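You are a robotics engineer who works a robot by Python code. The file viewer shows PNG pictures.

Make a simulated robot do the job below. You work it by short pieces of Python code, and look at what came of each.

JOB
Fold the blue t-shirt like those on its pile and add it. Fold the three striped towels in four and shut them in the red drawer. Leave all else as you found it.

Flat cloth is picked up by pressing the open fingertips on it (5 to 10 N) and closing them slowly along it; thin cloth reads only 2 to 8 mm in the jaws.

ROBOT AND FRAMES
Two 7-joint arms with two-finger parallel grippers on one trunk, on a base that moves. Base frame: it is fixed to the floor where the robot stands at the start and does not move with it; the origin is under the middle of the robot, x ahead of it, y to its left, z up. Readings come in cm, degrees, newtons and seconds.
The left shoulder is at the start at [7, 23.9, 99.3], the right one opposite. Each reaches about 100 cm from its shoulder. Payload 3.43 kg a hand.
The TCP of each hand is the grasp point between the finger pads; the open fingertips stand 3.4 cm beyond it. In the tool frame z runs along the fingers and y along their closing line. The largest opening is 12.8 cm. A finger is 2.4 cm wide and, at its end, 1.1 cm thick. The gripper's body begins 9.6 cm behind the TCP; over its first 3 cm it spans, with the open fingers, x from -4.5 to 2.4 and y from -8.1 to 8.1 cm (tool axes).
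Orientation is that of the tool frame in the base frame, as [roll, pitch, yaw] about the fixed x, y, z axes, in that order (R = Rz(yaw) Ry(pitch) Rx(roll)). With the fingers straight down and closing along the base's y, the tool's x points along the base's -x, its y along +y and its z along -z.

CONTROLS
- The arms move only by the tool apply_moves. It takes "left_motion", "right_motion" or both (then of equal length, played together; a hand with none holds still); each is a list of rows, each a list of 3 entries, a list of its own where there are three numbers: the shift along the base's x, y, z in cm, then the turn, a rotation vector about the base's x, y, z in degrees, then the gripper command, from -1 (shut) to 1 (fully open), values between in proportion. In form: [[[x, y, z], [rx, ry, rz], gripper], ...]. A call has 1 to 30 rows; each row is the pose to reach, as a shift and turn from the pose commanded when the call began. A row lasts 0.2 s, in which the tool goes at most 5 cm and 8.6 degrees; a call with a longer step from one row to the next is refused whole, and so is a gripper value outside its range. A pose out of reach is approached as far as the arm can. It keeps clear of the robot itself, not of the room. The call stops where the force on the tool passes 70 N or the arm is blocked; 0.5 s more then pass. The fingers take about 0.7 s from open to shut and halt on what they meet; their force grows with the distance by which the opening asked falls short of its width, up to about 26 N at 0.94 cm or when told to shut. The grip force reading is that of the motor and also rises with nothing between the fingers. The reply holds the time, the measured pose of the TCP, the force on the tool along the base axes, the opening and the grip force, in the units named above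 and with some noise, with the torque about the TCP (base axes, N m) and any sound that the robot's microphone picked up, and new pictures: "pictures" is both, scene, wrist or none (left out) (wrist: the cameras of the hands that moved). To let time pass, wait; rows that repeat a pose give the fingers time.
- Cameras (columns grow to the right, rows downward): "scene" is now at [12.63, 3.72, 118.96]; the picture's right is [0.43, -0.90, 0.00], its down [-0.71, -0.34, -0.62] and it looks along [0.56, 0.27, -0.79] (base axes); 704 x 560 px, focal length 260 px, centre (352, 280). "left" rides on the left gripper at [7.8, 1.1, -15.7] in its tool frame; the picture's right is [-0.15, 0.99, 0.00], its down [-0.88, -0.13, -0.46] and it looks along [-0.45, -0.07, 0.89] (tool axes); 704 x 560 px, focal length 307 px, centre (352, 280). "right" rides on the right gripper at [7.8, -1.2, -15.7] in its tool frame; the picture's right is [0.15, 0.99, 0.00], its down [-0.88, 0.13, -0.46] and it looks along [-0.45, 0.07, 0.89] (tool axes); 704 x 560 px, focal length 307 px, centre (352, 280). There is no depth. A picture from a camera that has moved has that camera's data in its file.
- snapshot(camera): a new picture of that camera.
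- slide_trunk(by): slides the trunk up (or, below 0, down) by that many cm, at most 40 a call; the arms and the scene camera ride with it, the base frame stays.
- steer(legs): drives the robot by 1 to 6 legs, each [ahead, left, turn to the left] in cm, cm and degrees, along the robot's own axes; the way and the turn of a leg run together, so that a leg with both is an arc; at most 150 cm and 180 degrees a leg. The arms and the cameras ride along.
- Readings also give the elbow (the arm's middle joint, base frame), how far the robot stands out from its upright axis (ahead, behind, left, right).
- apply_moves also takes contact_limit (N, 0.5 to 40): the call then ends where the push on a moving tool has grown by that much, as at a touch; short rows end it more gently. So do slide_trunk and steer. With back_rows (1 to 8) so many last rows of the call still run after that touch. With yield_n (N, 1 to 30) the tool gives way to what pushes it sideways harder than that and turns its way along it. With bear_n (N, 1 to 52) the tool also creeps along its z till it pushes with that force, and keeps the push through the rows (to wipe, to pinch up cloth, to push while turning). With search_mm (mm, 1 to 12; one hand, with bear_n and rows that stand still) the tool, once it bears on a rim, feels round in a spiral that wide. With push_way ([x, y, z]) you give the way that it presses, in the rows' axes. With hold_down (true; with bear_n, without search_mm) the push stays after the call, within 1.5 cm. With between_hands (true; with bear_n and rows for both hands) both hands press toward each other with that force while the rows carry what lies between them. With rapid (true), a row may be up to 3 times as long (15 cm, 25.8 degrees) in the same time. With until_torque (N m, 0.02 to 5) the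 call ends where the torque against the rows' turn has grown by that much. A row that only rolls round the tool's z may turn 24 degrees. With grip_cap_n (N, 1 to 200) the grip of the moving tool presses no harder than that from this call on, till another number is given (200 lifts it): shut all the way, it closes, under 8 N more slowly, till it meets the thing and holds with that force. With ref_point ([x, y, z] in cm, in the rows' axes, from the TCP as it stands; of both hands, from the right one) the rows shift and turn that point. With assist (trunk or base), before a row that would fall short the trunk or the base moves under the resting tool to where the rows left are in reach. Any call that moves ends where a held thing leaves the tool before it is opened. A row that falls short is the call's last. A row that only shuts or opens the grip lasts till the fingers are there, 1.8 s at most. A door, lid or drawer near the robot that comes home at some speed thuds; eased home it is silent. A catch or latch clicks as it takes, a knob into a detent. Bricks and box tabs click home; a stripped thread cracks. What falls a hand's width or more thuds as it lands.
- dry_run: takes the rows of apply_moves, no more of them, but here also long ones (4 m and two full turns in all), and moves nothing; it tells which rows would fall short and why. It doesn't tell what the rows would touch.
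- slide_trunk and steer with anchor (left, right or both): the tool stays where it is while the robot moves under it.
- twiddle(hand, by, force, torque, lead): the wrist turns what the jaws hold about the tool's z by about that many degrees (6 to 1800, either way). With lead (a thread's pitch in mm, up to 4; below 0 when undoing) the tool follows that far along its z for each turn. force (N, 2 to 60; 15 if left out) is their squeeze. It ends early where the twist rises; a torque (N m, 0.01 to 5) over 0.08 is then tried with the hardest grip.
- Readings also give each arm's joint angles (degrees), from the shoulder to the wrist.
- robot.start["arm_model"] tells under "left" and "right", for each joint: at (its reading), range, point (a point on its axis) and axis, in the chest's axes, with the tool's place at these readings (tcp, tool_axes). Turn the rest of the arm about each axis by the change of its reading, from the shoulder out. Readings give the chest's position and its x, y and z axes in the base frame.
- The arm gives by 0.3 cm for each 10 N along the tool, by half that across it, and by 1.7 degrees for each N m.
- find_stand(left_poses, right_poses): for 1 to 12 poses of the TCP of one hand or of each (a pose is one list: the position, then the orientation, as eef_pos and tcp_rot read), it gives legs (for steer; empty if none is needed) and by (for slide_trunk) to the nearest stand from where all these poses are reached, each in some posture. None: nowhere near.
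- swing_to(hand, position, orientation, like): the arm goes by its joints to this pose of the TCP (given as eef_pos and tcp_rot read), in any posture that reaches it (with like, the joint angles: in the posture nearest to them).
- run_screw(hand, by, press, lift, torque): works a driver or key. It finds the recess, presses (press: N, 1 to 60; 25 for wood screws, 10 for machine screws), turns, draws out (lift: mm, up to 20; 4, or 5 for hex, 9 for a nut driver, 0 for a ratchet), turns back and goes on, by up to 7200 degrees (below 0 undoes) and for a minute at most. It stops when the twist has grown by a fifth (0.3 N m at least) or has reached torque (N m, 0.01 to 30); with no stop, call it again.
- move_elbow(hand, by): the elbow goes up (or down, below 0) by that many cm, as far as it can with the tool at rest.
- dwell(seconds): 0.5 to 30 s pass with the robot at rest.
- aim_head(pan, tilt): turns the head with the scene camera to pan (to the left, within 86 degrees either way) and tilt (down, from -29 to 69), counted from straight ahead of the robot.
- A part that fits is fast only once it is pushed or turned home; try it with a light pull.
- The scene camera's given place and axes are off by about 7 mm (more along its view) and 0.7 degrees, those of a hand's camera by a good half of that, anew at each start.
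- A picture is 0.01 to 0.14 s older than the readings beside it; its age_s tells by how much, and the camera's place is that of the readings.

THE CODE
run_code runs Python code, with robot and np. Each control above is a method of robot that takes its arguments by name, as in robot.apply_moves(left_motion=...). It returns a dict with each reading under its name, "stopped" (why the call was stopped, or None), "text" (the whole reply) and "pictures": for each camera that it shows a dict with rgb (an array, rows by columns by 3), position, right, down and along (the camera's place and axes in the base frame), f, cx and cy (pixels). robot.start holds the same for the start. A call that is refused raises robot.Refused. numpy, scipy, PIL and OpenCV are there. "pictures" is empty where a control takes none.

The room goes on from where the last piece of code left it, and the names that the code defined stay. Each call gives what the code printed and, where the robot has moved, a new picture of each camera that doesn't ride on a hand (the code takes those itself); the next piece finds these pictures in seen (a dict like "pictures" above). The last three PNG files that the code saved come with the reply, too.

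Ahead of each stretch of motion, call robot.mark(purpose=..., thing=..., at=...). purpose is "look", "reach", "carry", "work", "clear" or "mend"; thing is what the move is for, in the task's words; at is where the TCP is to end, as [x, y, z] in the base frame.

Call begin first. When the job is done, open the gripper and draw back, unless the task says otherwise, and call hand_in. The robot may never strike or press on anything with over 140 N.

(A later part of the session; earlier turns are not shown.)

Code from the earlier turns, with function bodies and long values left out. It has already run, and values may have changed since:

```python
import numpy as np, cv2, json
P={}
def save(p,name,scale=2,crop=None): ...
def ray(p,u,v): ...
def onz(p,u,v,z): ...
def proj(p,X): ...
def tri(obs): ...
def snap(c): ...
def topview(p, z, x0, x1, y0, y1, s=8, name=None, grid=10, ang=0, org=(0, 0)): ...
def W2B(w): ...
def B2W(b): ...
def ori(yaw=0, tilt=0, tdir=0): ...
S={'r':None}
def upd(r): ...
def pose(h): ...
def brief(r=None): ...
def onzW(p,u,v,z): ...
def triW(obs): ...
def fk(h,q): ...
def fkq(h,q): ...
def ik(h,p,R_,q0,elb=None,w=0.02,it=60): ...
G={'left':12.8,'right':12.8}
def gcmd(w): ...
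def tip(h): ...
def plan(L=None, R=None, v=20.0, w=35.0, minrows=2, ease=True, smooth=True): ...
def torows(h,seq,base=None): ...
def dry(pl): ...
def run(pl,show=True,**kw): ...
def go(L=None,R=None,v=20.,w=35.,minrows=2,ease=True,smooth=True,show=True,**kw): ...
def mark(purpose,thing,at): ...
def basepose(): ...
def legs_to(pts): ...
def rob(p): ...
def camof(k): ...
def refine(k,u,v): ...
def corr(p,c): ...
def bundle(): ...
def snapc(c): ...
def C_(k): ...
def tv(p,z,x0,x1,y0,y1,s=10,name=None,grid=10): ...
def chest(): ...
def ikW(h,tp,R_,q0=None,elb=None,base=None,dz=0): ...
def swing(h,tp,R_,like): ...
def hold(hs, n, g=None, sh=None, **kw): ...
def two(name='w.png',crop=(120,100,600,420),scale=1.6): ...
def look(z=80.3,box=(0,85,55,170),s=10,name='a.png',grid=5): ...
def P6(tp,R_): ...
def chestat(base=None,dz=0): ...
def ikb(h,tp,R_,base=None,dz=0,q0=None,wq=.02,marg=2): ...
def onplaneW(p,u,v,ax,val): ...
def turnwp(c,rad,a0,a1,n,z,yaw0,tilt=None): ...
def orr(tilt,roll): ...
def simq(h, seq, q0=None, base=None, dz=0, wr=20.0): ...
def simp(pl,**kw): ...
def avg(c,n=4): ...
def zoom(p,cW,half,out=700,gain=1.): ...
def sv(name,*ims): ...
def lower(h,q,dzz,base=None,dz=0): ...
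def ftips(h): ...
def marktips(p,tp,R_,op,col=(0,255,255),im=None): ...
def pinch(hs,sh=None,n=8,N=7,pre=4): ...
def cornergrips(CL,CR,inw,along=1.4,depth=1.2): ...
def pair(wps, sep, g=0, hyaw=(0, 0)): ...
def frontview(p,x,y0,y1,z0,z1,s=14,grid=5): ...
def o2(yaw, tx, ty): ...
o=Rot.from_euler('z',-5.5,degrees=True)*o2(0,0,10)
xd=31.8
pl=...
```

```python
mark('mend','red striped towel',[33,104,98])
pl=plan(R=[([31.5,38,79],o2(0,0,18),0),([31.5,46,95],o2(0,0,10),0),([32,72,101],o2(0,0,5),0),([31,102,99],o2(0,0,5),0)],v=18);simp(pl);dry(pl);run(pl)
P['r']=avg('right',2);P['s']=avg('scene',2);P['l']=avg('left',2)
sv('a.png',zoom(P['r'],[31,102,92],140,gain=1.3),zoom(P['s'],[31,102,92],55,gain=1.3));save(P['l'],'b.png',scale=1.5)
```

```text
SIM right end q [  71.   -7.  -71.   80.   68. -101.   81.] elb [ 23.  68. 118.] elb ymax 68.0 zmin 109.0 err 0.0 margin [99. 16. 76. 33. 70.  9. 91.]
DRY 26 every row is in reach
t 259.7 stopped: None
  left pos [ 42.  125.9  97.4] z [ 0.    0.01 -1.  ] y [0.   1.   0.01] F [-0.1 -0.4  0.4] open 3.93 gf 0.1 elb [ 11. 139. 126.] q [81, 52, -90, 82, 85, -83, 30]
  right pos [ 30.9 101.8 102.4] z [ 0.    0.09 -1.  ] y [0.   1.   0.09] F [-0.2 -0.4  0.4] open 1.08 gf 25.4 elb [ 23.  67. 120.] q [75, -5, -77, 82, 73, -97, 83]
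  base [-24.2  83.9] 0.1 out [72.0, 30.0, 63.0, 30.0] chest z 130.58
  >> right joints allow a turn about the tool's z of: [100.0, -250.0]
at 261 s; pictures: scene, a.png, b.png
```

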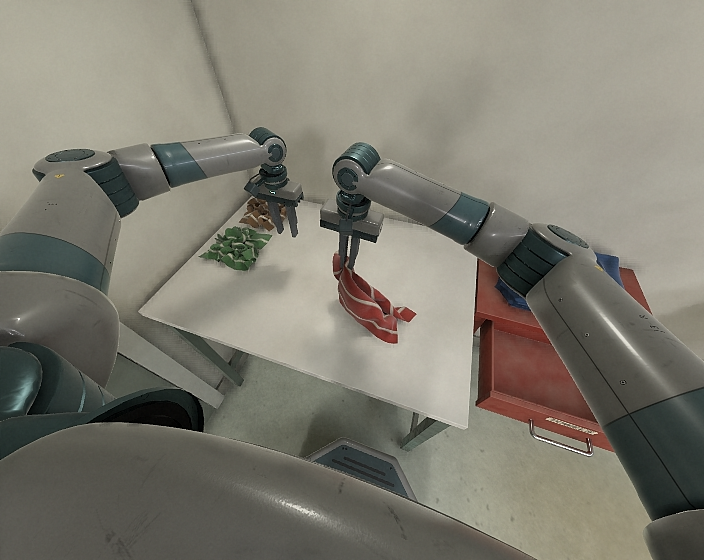

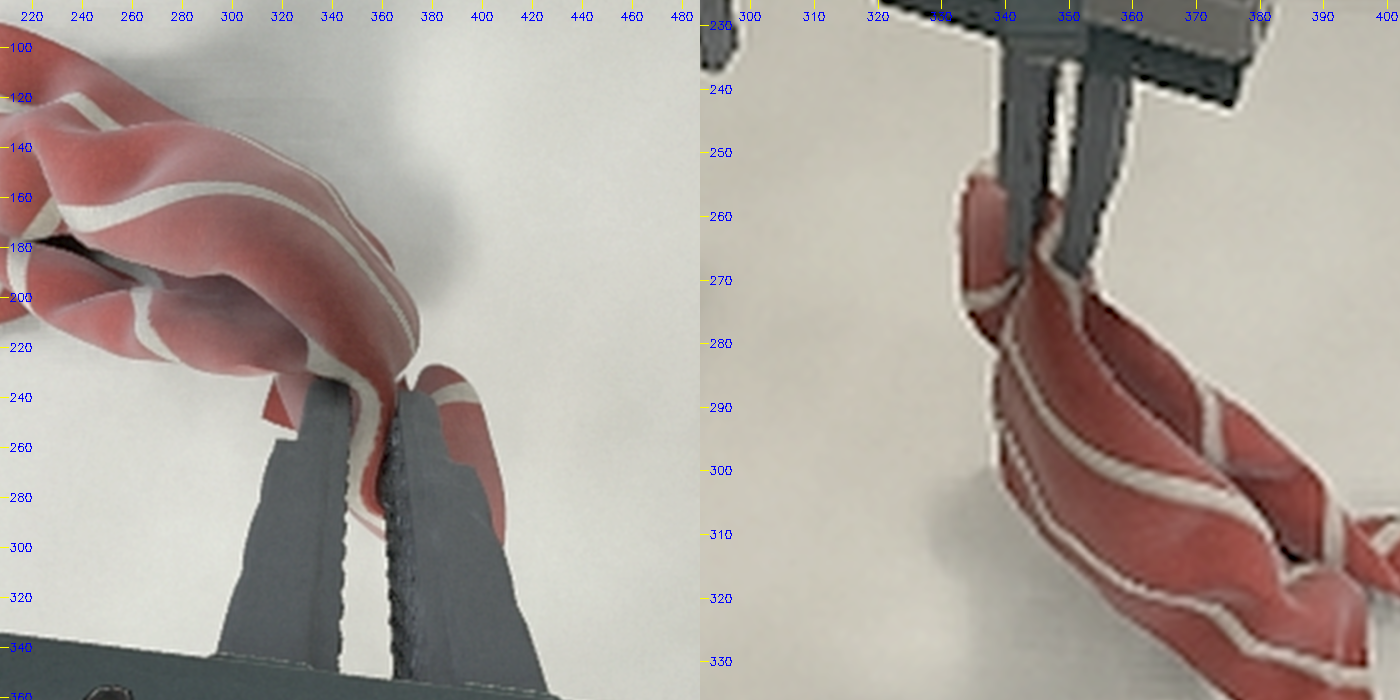

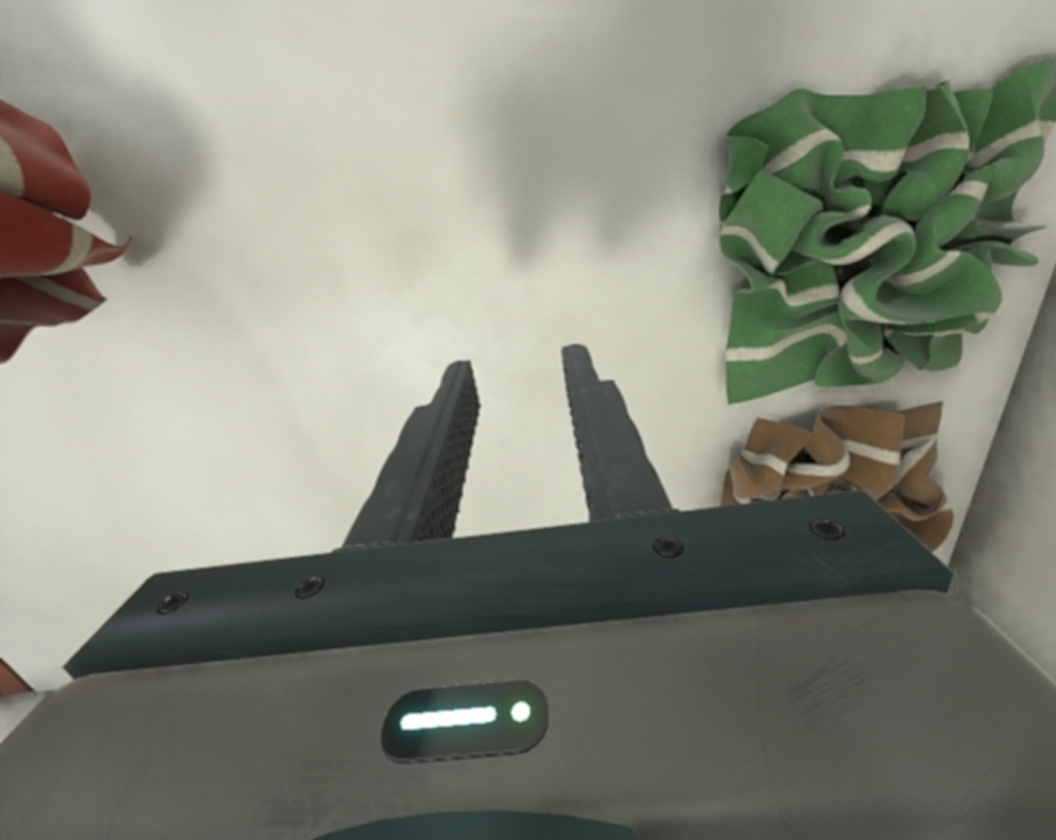

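```python
sv('a.png',zoom(P['s'],[31,90,83],55,out=800,gain=1.3),tv(P['s'],80.6,12,52,72,112,s=20,grid=5));save(P['r'],'b.png',scale=1.8)
```

```text
at 261 s; pictures: a.png, b.png
```

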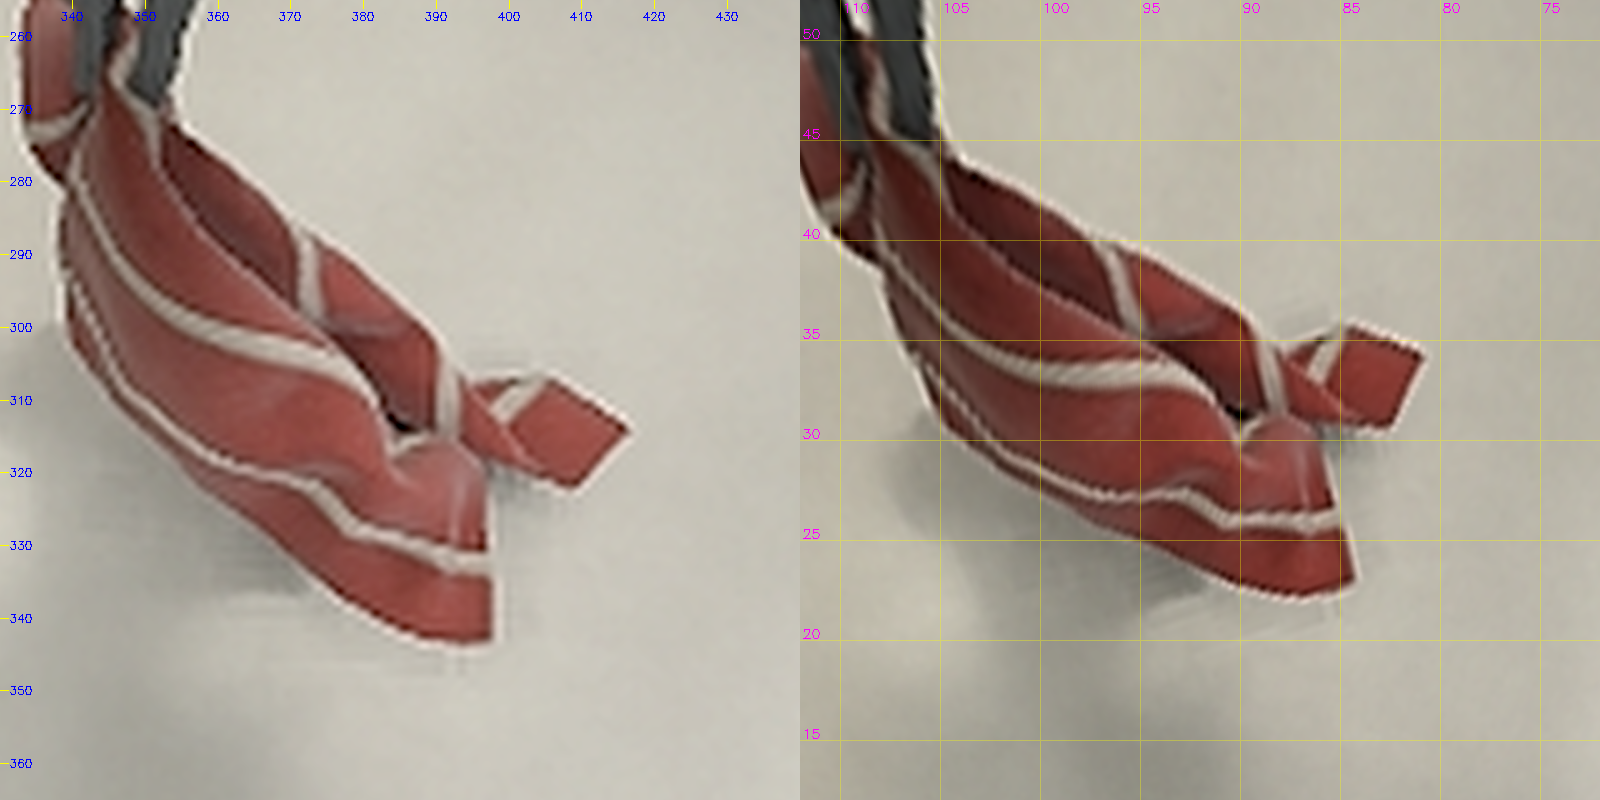

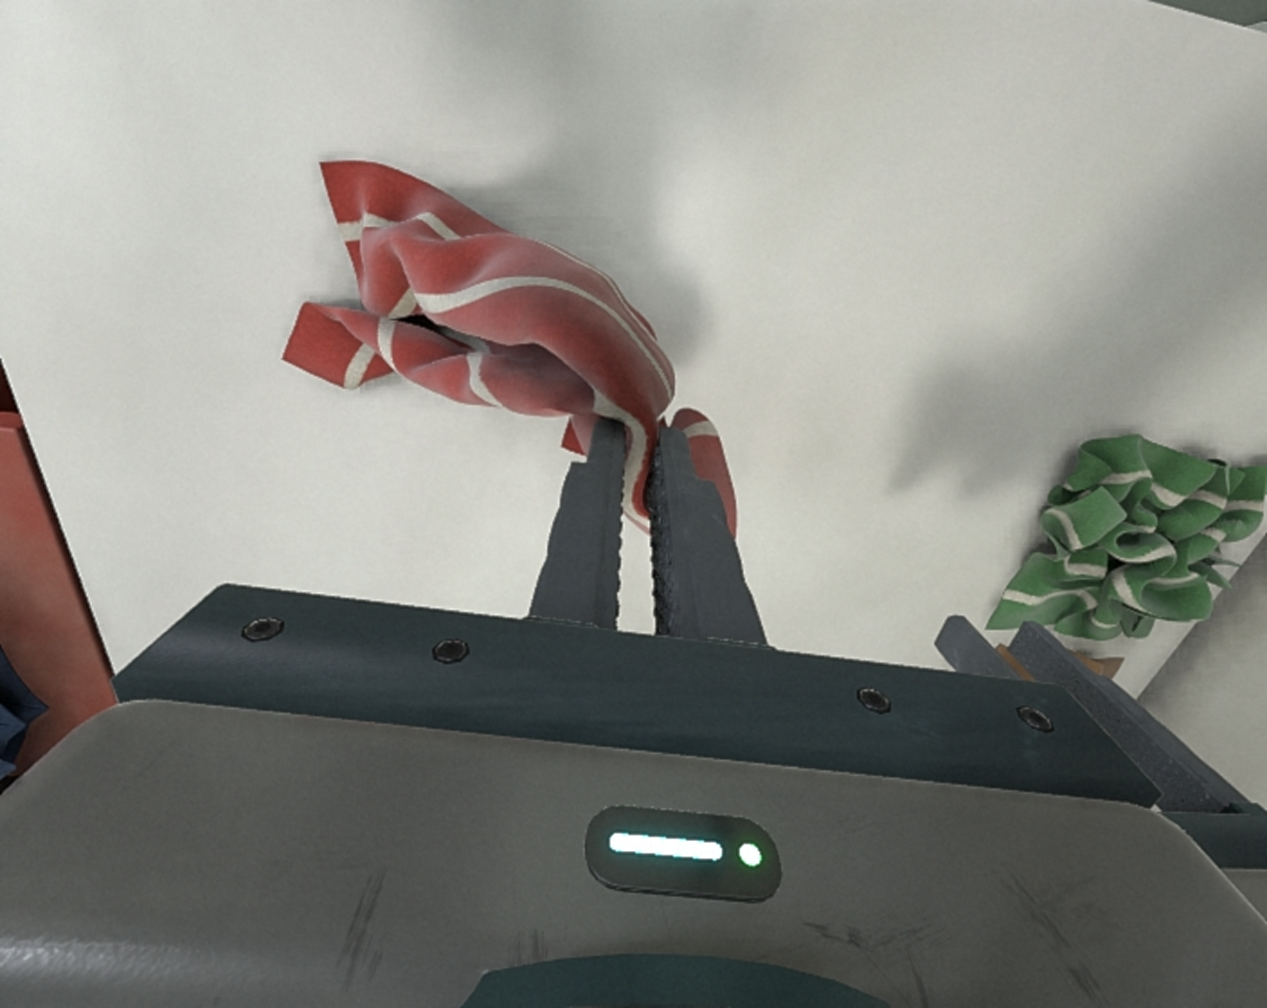

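```python
mark('mend','red striped towel',[23.5,88,86])
pl=plan(R=[([33,107,91],o2(0,0,3),0),([35,110,84],o2(0,0,0),0),([35,110,84.5],o2(0,0,0),5),([31,103,92],o2(0,0,0),4),([24,86,89],o2(0,0,0),3.6)],
        L=[([42,128,95],o2(0,0,0),3.6),([42,131,96],o2(0,0,0),3.6),([42,131,96],o2(0,0,0),3.6),([43,128,96],o2(10,0,0),3.6),([44,120,96],o2(25,0,0),3.6)],v=15);simp(pl);dry(pl);run(pl)
P['r']=avg('right',2);P['s']=avg('scene',2);P['l']=avg('left',2)
sv('a.png',tv(P['s'],80.6,8,58,72,128,s=14,grid=5),tv(P['r'],80.6,8,58,72,128,s=14,grid=5));save(P['l'],'b.png',scale=1.5)
```

```text
SIM left end q [ 82.  46. -89.  80.  85. -85.  59.] elb [ 15. 136. 126.] elb ymax 141.0 zmin 126.0 err 0.0 margin [ 88.  69.  57.  63.  77.  30. 113.]
SIM right end q [ 66.  14. -84. 107.  67. -96.  90.] elb [ 21.  52. 114.] elb ymax 79.0 zmin 114.0 err 1.3 margin [96.  0. 61. 37. 92. 18. 82.]
DRY 20 right hand would fall short: row 7, 8, 9 (row 7: joint 2 at its end (1 is at the shoulder); short by 1.4 cm and 1.0 degrees; another posture of the arm reaches the last pose; with assist the robot looks for a place from which the rows are in reach)
t 262.6 stopped: None
  left pos [ 42.1 130.9  99.4] z [ 0. -0. -1.] y [-0.  1. -0.] F [0.1 0.3 0.3] open 3.63 gf 0.1 elb [  9. 141. 127.] q [82, 55, -88, 78, 86, -84, 23]
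  right pos [ 34.7 109.4  88.6] z [-0.    0.02 -1.  ] y [-0.    1.    0.02] F [ 0.  -0.2  0.4] open 1.08 gf 25.7 elb [ 18.  79. 118.] q [71, -22, -90, 44, 72, -81, 67]
  base [-24.2  83.9] 0.1 out [72.0, 30.0, 64.0, 31.0] chest z 130.66
  >> right hand out of reach, approached as far as the arm can: row 7 (row 7: joint 2 at its end (1 is at the shoulder); short by 1.4 cm and 1.0 degrees)
  >> left joints allow a turn about the tool's z of: [190.0, -150.0]
  >> right joints allow a turn about the tool's z of: [100.0, -240.0]
at 263 s; pictures: scene, a.png, b.png
```

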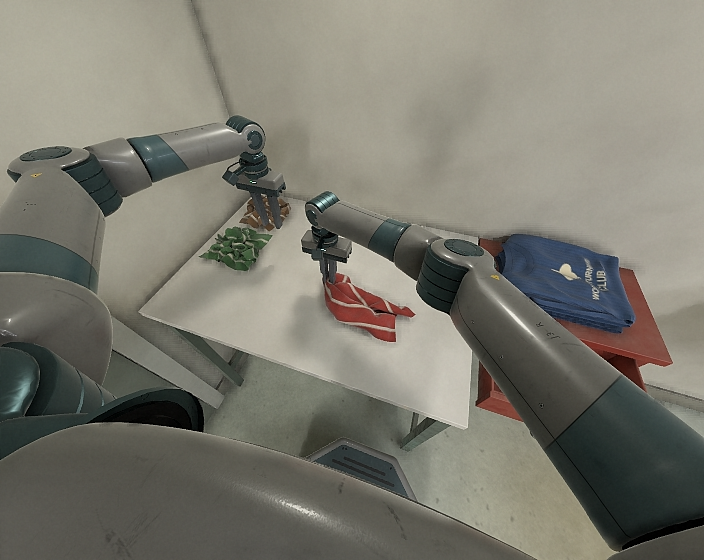

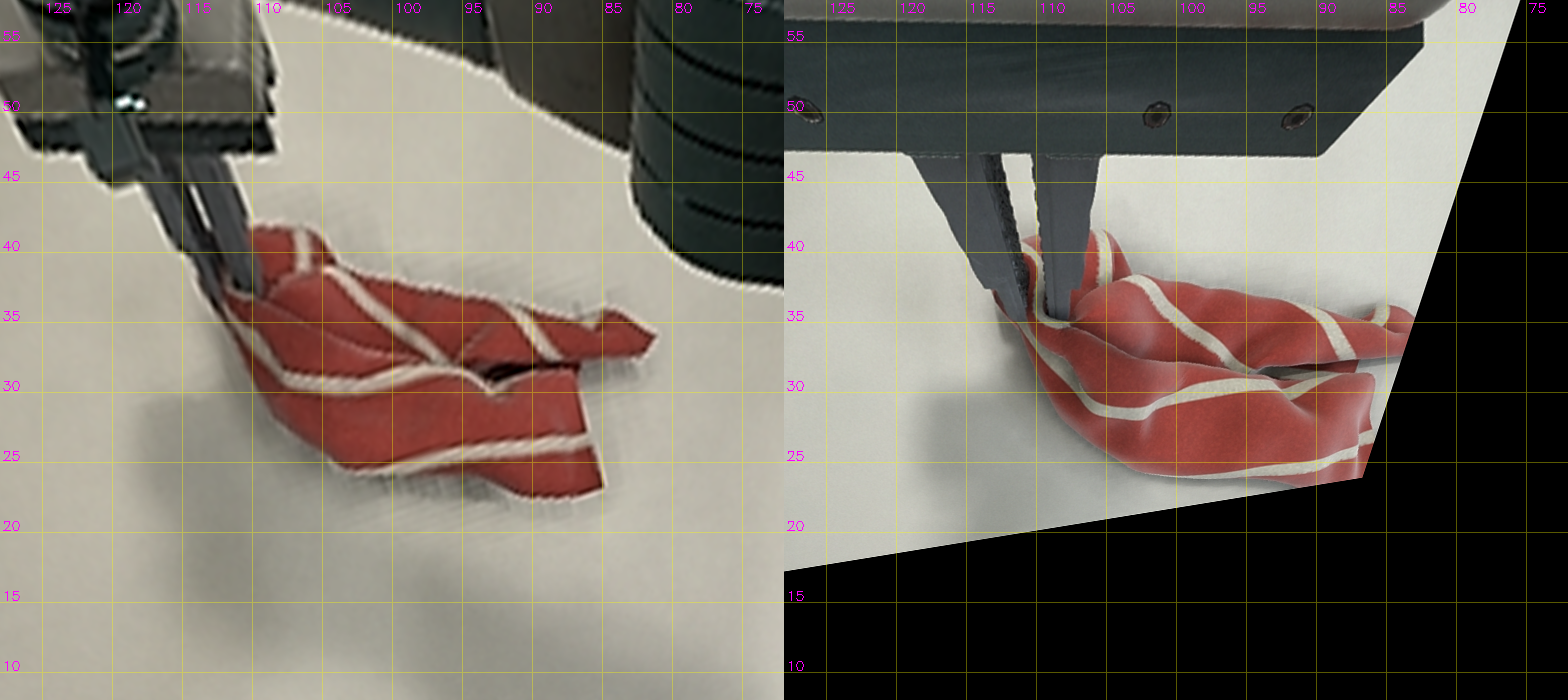

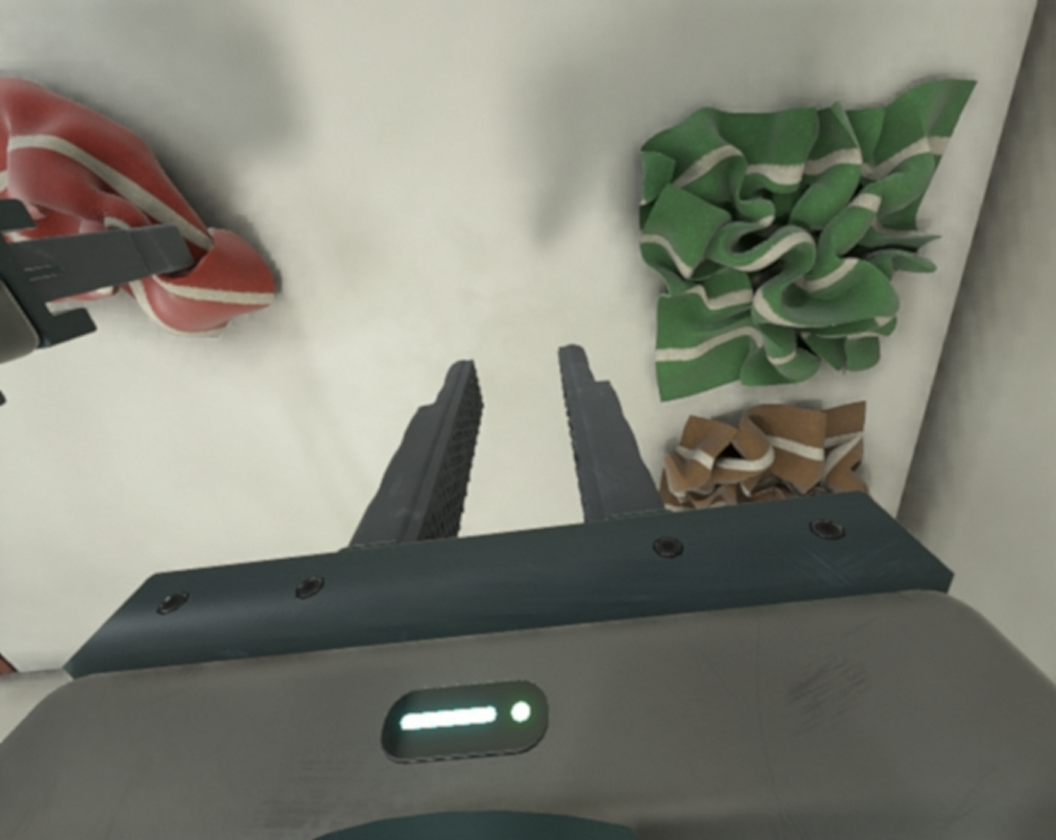

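```python
G['right']=0
def okdry(pl):
    N=len(next(iter(pl.values())));idx=np.unique(np.linspace(0,N-1,min(N,30)).round().astype(int))
    t=robot.dry_run(**{h+'_motion':torows(h,[s[i] for i in idx]) for h,s in pl.items()})['text']
    if 'every row is in reach' in t: return True
    print('DRY',N,t);return False
def safe(pl,ymax=152.5,**kw):
    if 'left' in pl:
        E=np.array([a[1] for a in simq('left',pl['left'])])
        if E[:,1].max()>ymax: raise RuntimeError('left elbow near wall %.1f'%E[:,1].max())
    if not okdry(pl): raise RuntimeError('short')
    r=run(pl,**kw)
    if r['stopped'] or 'out of reach' in r['text']: brief();raise RuntimeError('call ended early')
    return r
t0=tip('right')
pl=plan(R=[(t0+[-.3,-.5,.3],None,5),([31,103,92],o2(0,0,0),4),([24,86,89],o2(0,0,0),3.6)],
        L=[([42,130,96],o2(0,0,0),3.6),([43,126,96],o2(10,0,0),3.6),([44,116,96],o2(25,0,0),3.6)],v=16);safe(pl)
P['r']=avg('right',2);P['s']=avg('scene',2);P['l']=avg('left',2)
sv('a.png',tv(P['s'],80.6,8,58,72,128,s=14,grid=5),tv(P['r'],80.6,8,58,72,128,s=14,grid=5));save(P['l'],'b.png',scale=1.5);save(P['r'],'c.png',scale=1.7)
```

```text
t 266.1 stopped: None
  left pos [ 44.  116.1  99.3] z [-0.01 -0.01 -1.  ] y [-0.43  0.91 -0.  ] F [ 1.  -0.4 -0.5] open 3.63 gf 0.1 elb [ 15. 135. 126.] q [82, 43, -88, 82, 85, -86, 64]
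  right pos [24.  86.1 92.5] z [ 0. -0. -1.] y [-0.  1. -0.] F [0.2 0.1 0.3] open 3.69 gf 0.0 elb [ 22.  52. 117.] q [71, 14, -90, 108, 70, -91, 93]
  base [-24.2  83.9] 0.1 out [74.0, 30.0, 59.0, 37.0] chest z 130.66
  >> left joints allow a turn about the tool's z of: [230.0, -110.0]
  >> right joints allow a turn about the tool's z of: [90.0, -270.0]
at 266 s; pictures: scene, a.png, b.png, c.png
```

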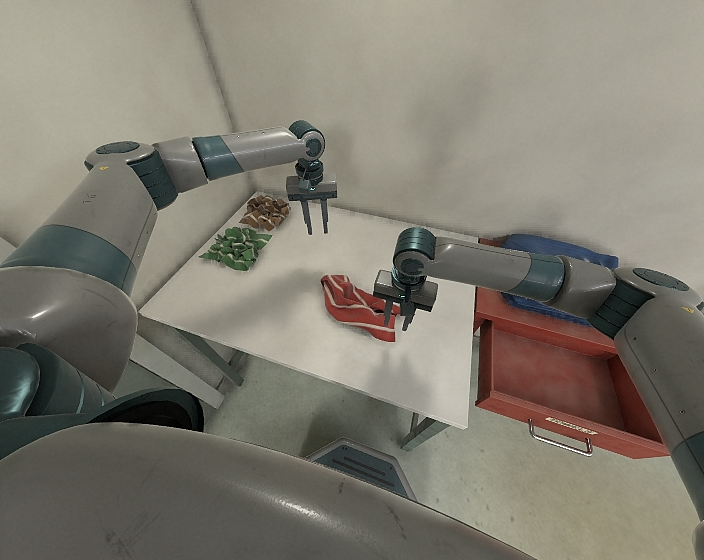

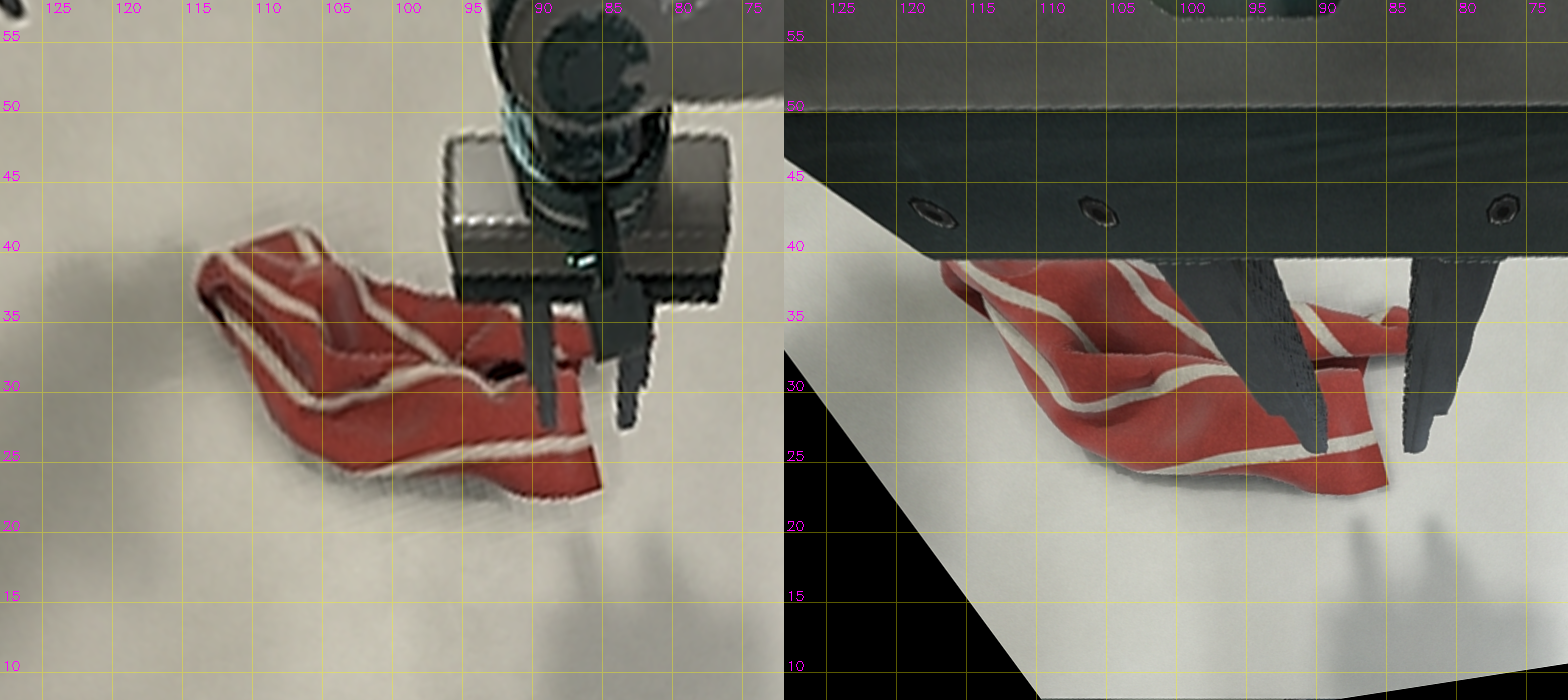

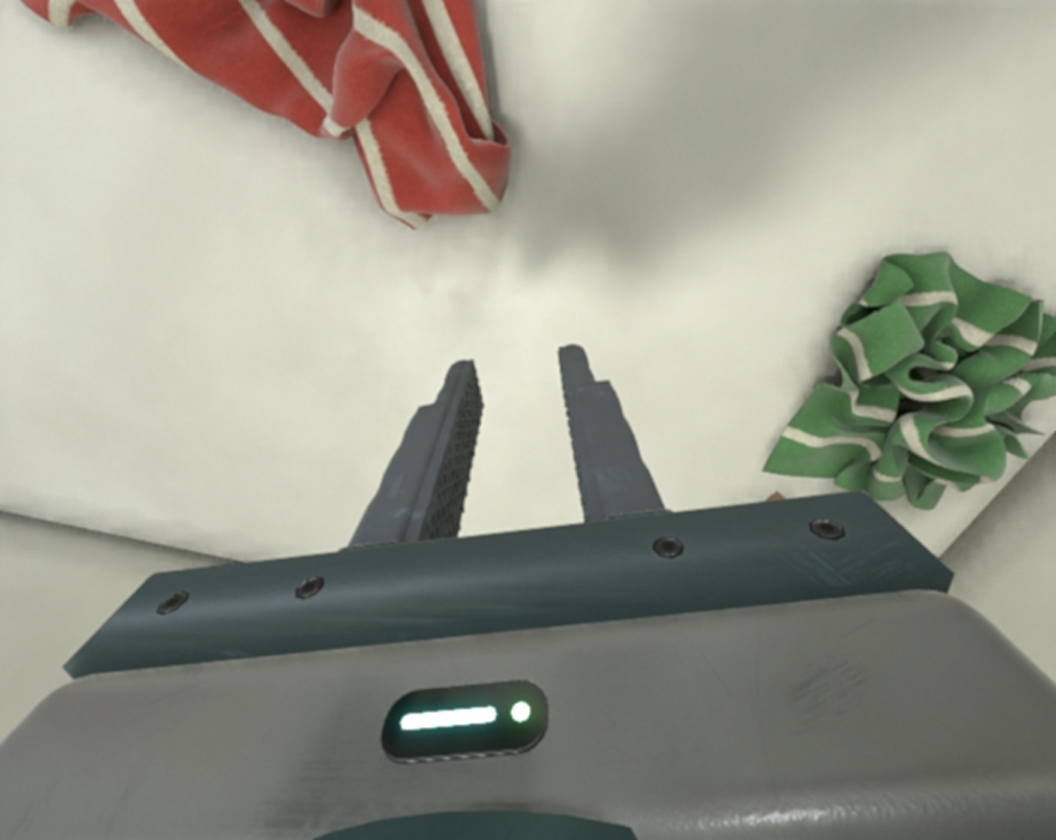

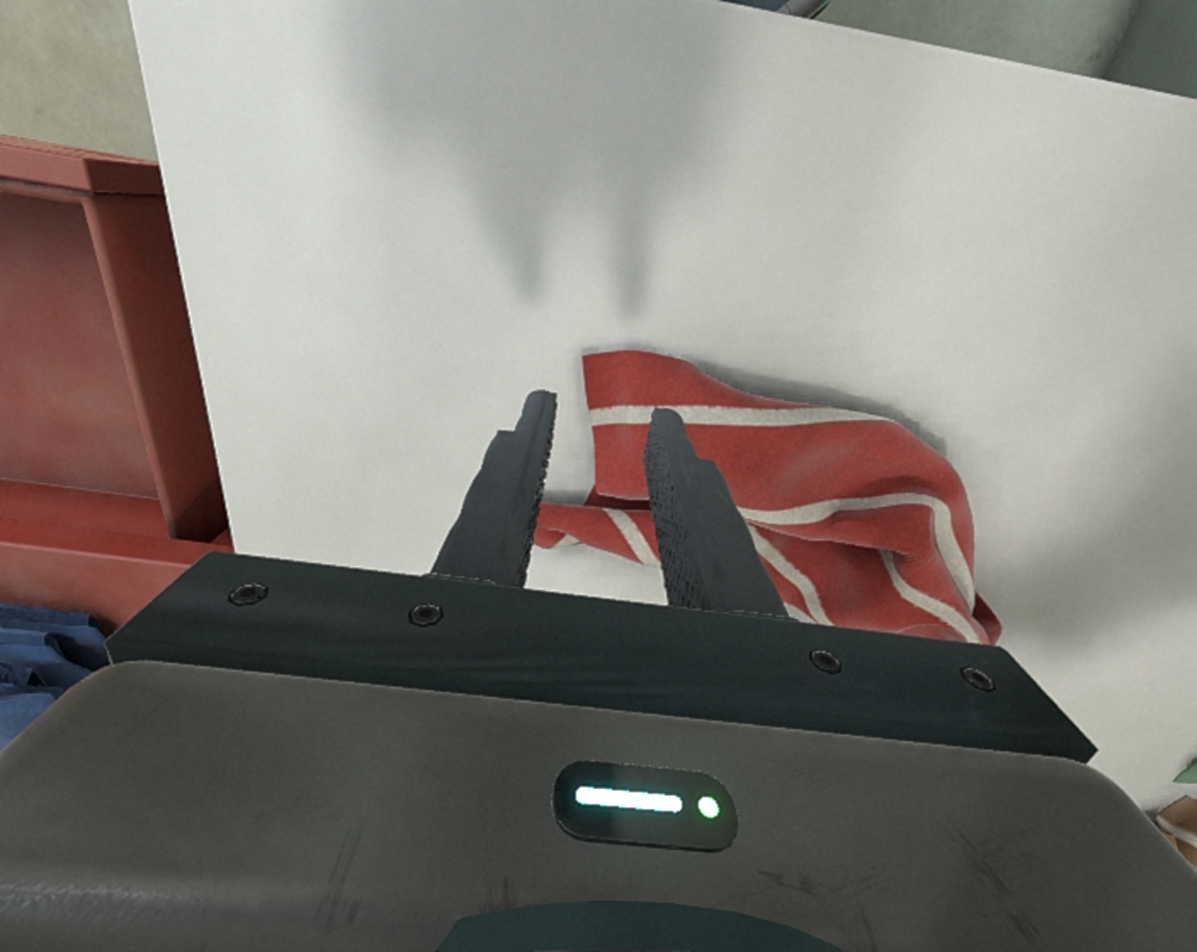

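```python
def cgrip(C,e,along=1.4,depth=1.2,side=1):
    # C corner, e unit vector along the held edge from the corner, inward normal = e turned by side*90 degrees
    e=np.array(e,float)/np.linalg.norm(e);n=side*np.array([-e[1],e[0]])
    return np.r_[np.array(C)+along*e+depth*n,0],np.r_[n,0],np.degrees(np.arctan2(n[1],n[0]))
g,n,hn=cgrip([23.1,85.0],[0.98,0.19]);print(g,n,hn)
o=ori(hn-90,2,hn)
mark('mend','red striped towel',g+[0,0,80.2])
safe(plan(R=[(g+[0,0,84],o,3.6),(g+[0,0,80.8],o,3.6)],v=12),show=False)
pinch(['right'],sh={'right':n*1.3});brief()
if S['r']['right_opening']>.1:
    pl=plan(R=[(tip('right')+[-1,-1.5,2.5],o,0),([15,71,86],ori(10),0)],L=[([44,110,95],ori(20),3.6),([39,88,91],ori(0),3.6)],v=15);safe(pl)
P['r']=avg('right',2);P['s']=avg('scene',2);P['l']=avg('left',2)
sv('a.png',tv(P['s'],80.6,5,55,62,118,s=14,grid=5),tv(P['l'],80.6,5,55,62,118,s=14,grid=5));save(P['l'],'b.png',scale=1.7)
```

```text
[24.24600727 86.44453014  0.        ] [-0.19033338  0.98171952  0.        ] 100.97224023781165
touch {'right': [24.26, 86.42, 80.19]} {'right': [-0.5, -1.6, 6.0]}
t 271.0 stopped: None
  left pos [ 43.9 116.1  99.4] z [-0.01 -0.01 -1.  ] y [-0.43  0.91 -0.  ] F [ 1.2  0.  -0.3] open 3.63 gf 0.0 elb [ 15. 135. 126.] q [82, 43, -88, 82, 85, -86, 64]
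  right pos [24.  87.6 83.7] z [-0.    0.03 -1.  ] y [-0.19  0.98  0.03] F [ 0.4 -2.5  7.5] open 0.84 gf 8.3 elb [ 21.  53. 112.] q [65, 13, -95, 100, 64, -82, 79]
  base [-24.2  83.9] 0.1 out [74.0, 30.0, 58.0, 36.0] chest z 130.6
  >> right joints allow a turn about the tool's z of: [120.0, -260.0]
t 275.0 stopped: None
  left pos [39.  87.9 94.5] z [ 0.01 -0.   -1.  ] y [-0.  1. -0.] F [-1.   0.2  0.3] open 3.63 gf 0.1 elb [ 23. 118. 123.] q [79, 18, -93, 86, 80, -83, 69]
  right pos [15.  71.  89.1] z [-0.    0.01 -1.  ] y [-0.18  0.98  0.01] F [-0.1  0.1  0.2] open 0.18 gf 26.2 elb [ 16.  37. 116.] q [66, 36, -96, 131, 62, -87, 86]
  base [-24.2  83.9] 0.1 out [69.0, 30.0, 41.0, 54.0] chest z 130.61
  >> left joints allow a turn about the tool's z of: [240.0, -120.0]
  >> right joints allow a turn about the tool's z of: [100.0, -280.0]
at 275 s; pictures: scene, a.png, b.png
```

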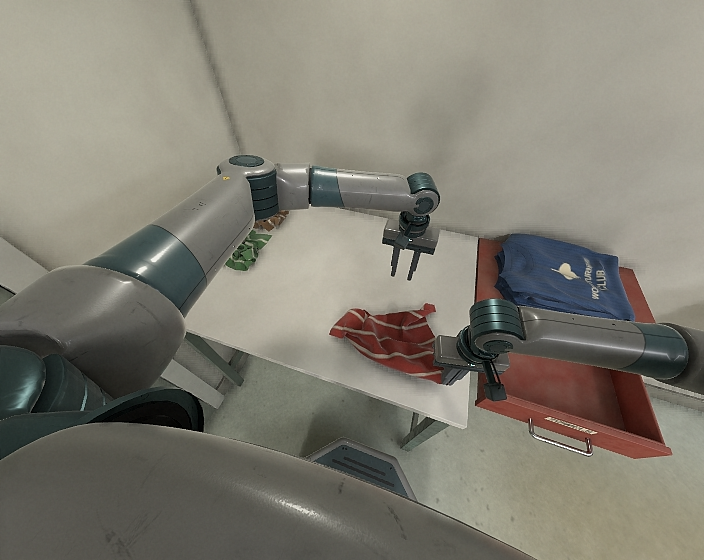

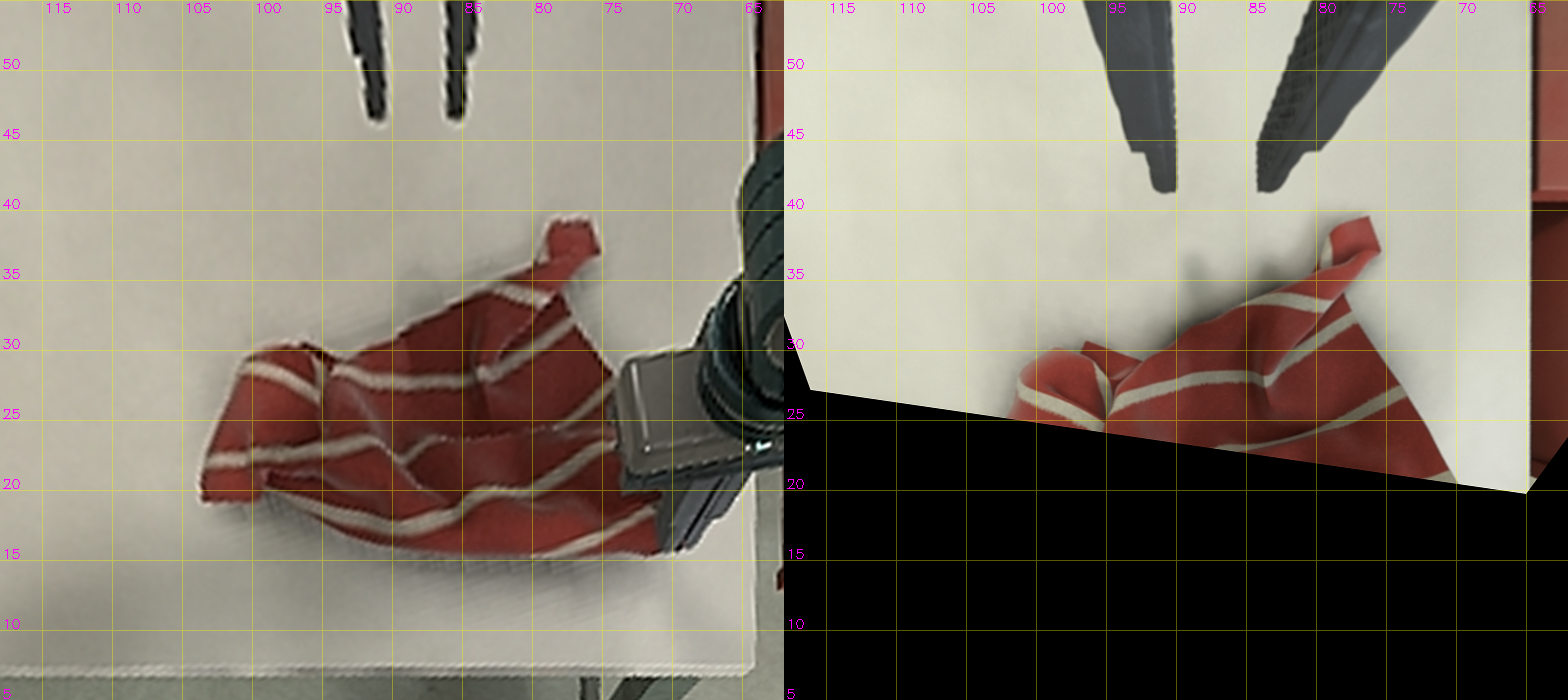

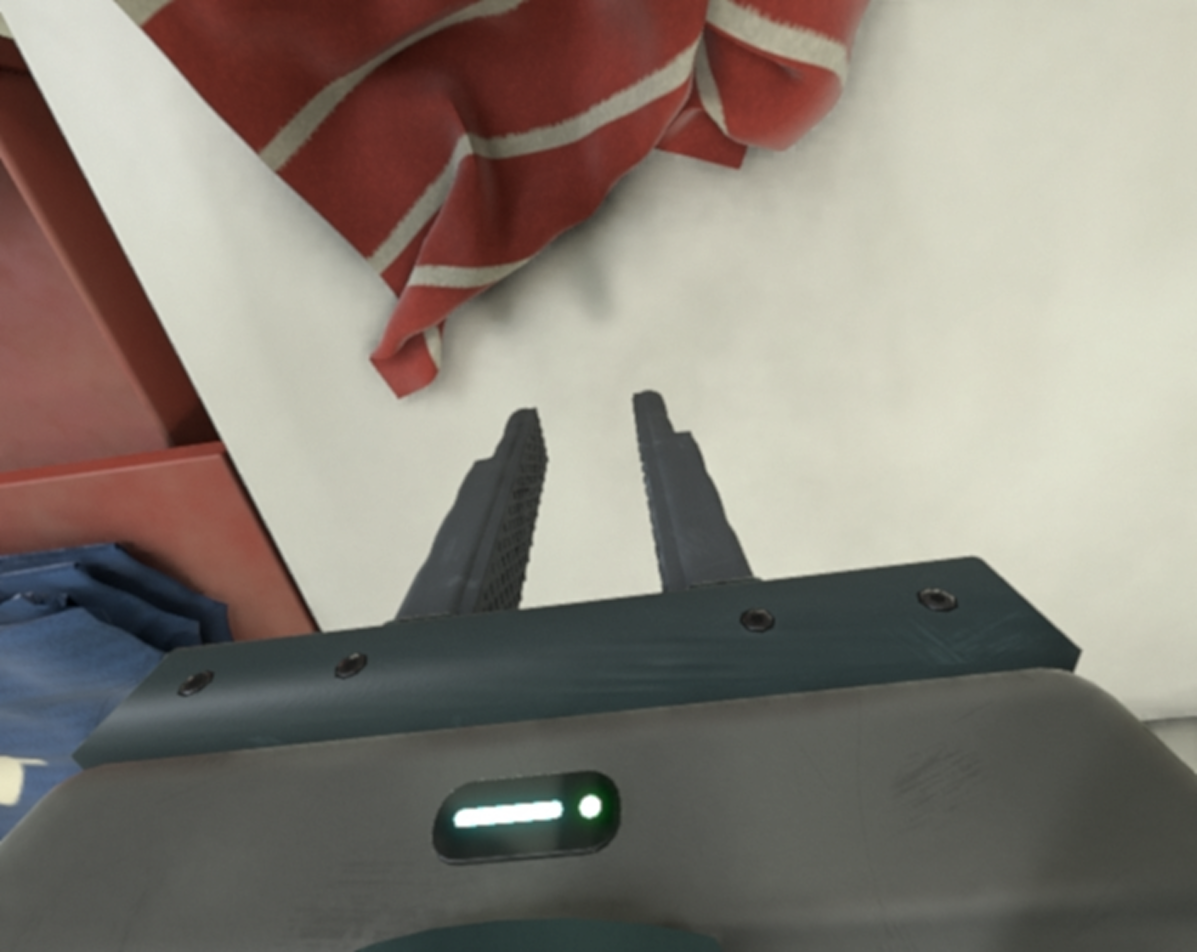

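```python
sv('a.png',zoom(P['l'],[37,77.5,81],40,gain=1.4),zoom(P['s'],[37,77.5,81],20,gain=1.4))
```

```text
at 275 s; pictures: a.png
```

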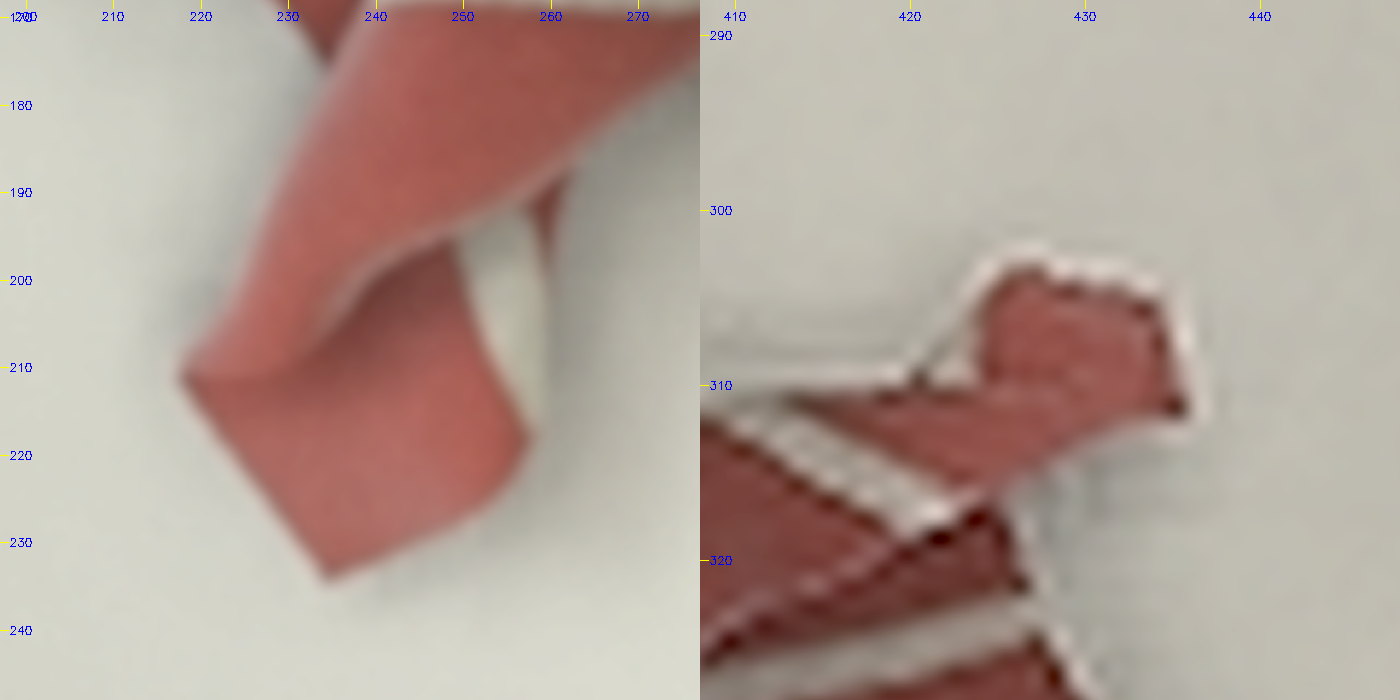

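```python
print(triW([(P['l'],234.5,234),(P['s'],434,305)]))
n=np.array([-0.88,0.475,0]);n/=np.linalg.norm(n);hn=np.degrees(np.arctan2(n[1],n[0]))
g=np.array([39.3,76.4,0])+1.15*n;o=ori(hn-90,1,hn)
mark('mend','red striped towel',g+[0,0,80.2])
safe(plan(L=[(g+[0,0,85],o,3.6),(g+[0,0,81],o,3.6)],v=14,w=40),show=False)
P['l']=snapc('left');a=zoom(P['l'],g+[0,0,80.5],90,gain=1.3)
pinch(['left'],sh={'left':n*1.3});brief()
P['l']=snapc('left');sv('a.png',a,zoom(P['l'],g+[0,0,80.5],90,gain=1.3))
```

```text
(array([39.7, 75.9, 79.9]), [0.03, 0.03])
touch {'left': [38.27, 76.99, 80.29]} {'left': [0.0, 1.2, 5.6]}
t 282.1 stopped: None
  left pos [37.2 77.5 83.7] z [-0.02  0.01 -1.  ] y [-0.88  0.48  0.02] F [ 2.6 -0.6  7.2] open 0.0 gf 20.6 elb [ 22. 107. 115.] q [68, 3, -92, 69, 71, -80, 129]
  right pos [15.  71.  89.1] z [-0.    0.01 -1.  ] y [-0.18  0.98  0.01] F [-0.2  0.1 -0.2] open 0.18 gf 26.1 elb [ 16.  37. 116.] q [66, 36, -96, 131, 62, -87, 86]
  base [-24.2  83.9] 0.1 out [69.0, 30.0, 31.0, 54.0] chest z 130.69
  >> left joints allow a turn about the tool's z of: [300.0, -70.0]
at 282 s; pictures: scene, a.png
```

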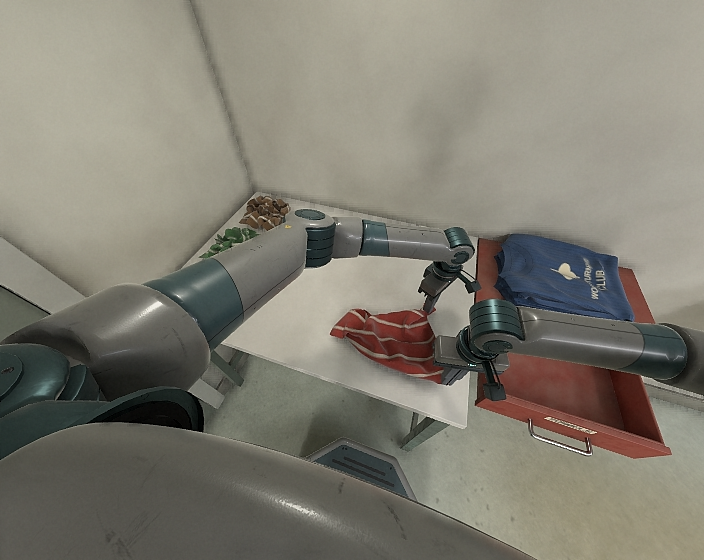

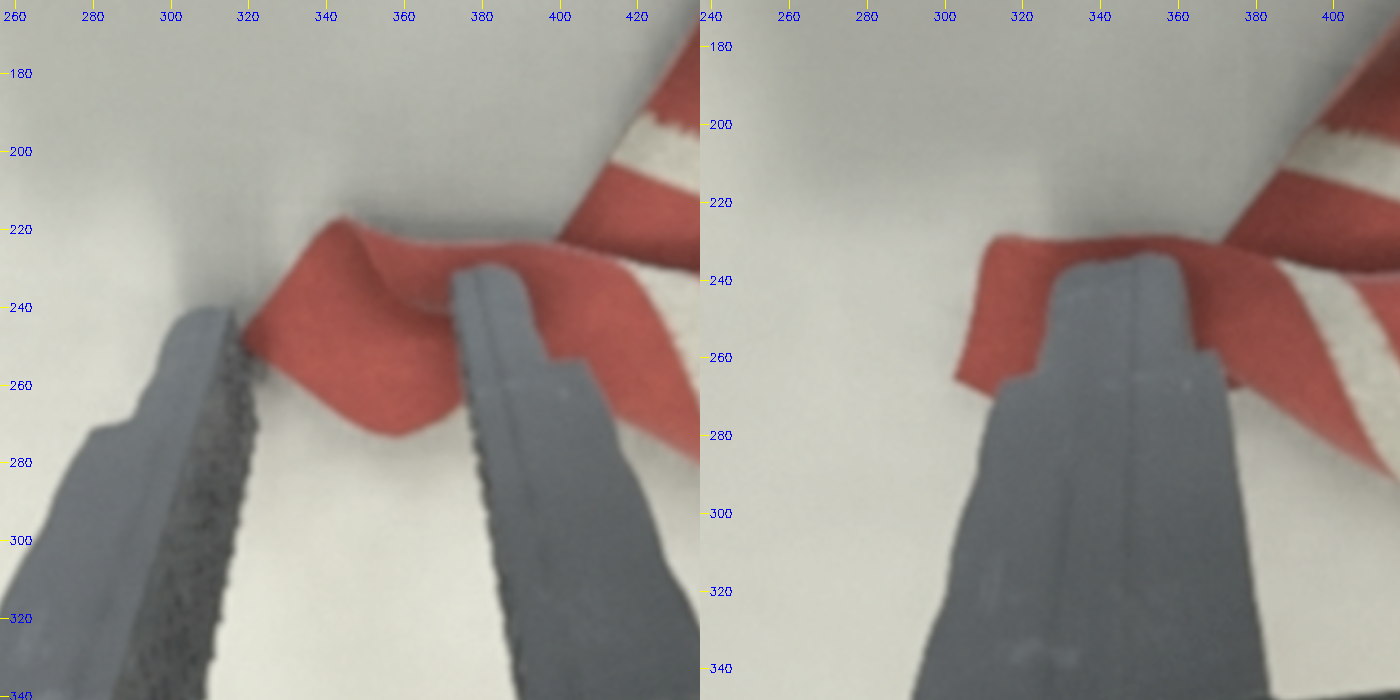

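```python
t0=tip('left')
safe(plan(L=[(t0+[0,0,1.5],o,0),(t0+[0.9,-.5,3.5],ori(hn-90,7,hn),3.6)],v=10),show=False)
P['l']=avg('left',2);P['s']=avg('scene',2)
sv('a.png',zoom(P['l'],g+[0,0,80.5],90,gain=1.3),tv(P['l'],80.3,28,45.5,68,85.5,s=40,grid=2))
```

```text
at 284 s; pictures: scene, a.png
```

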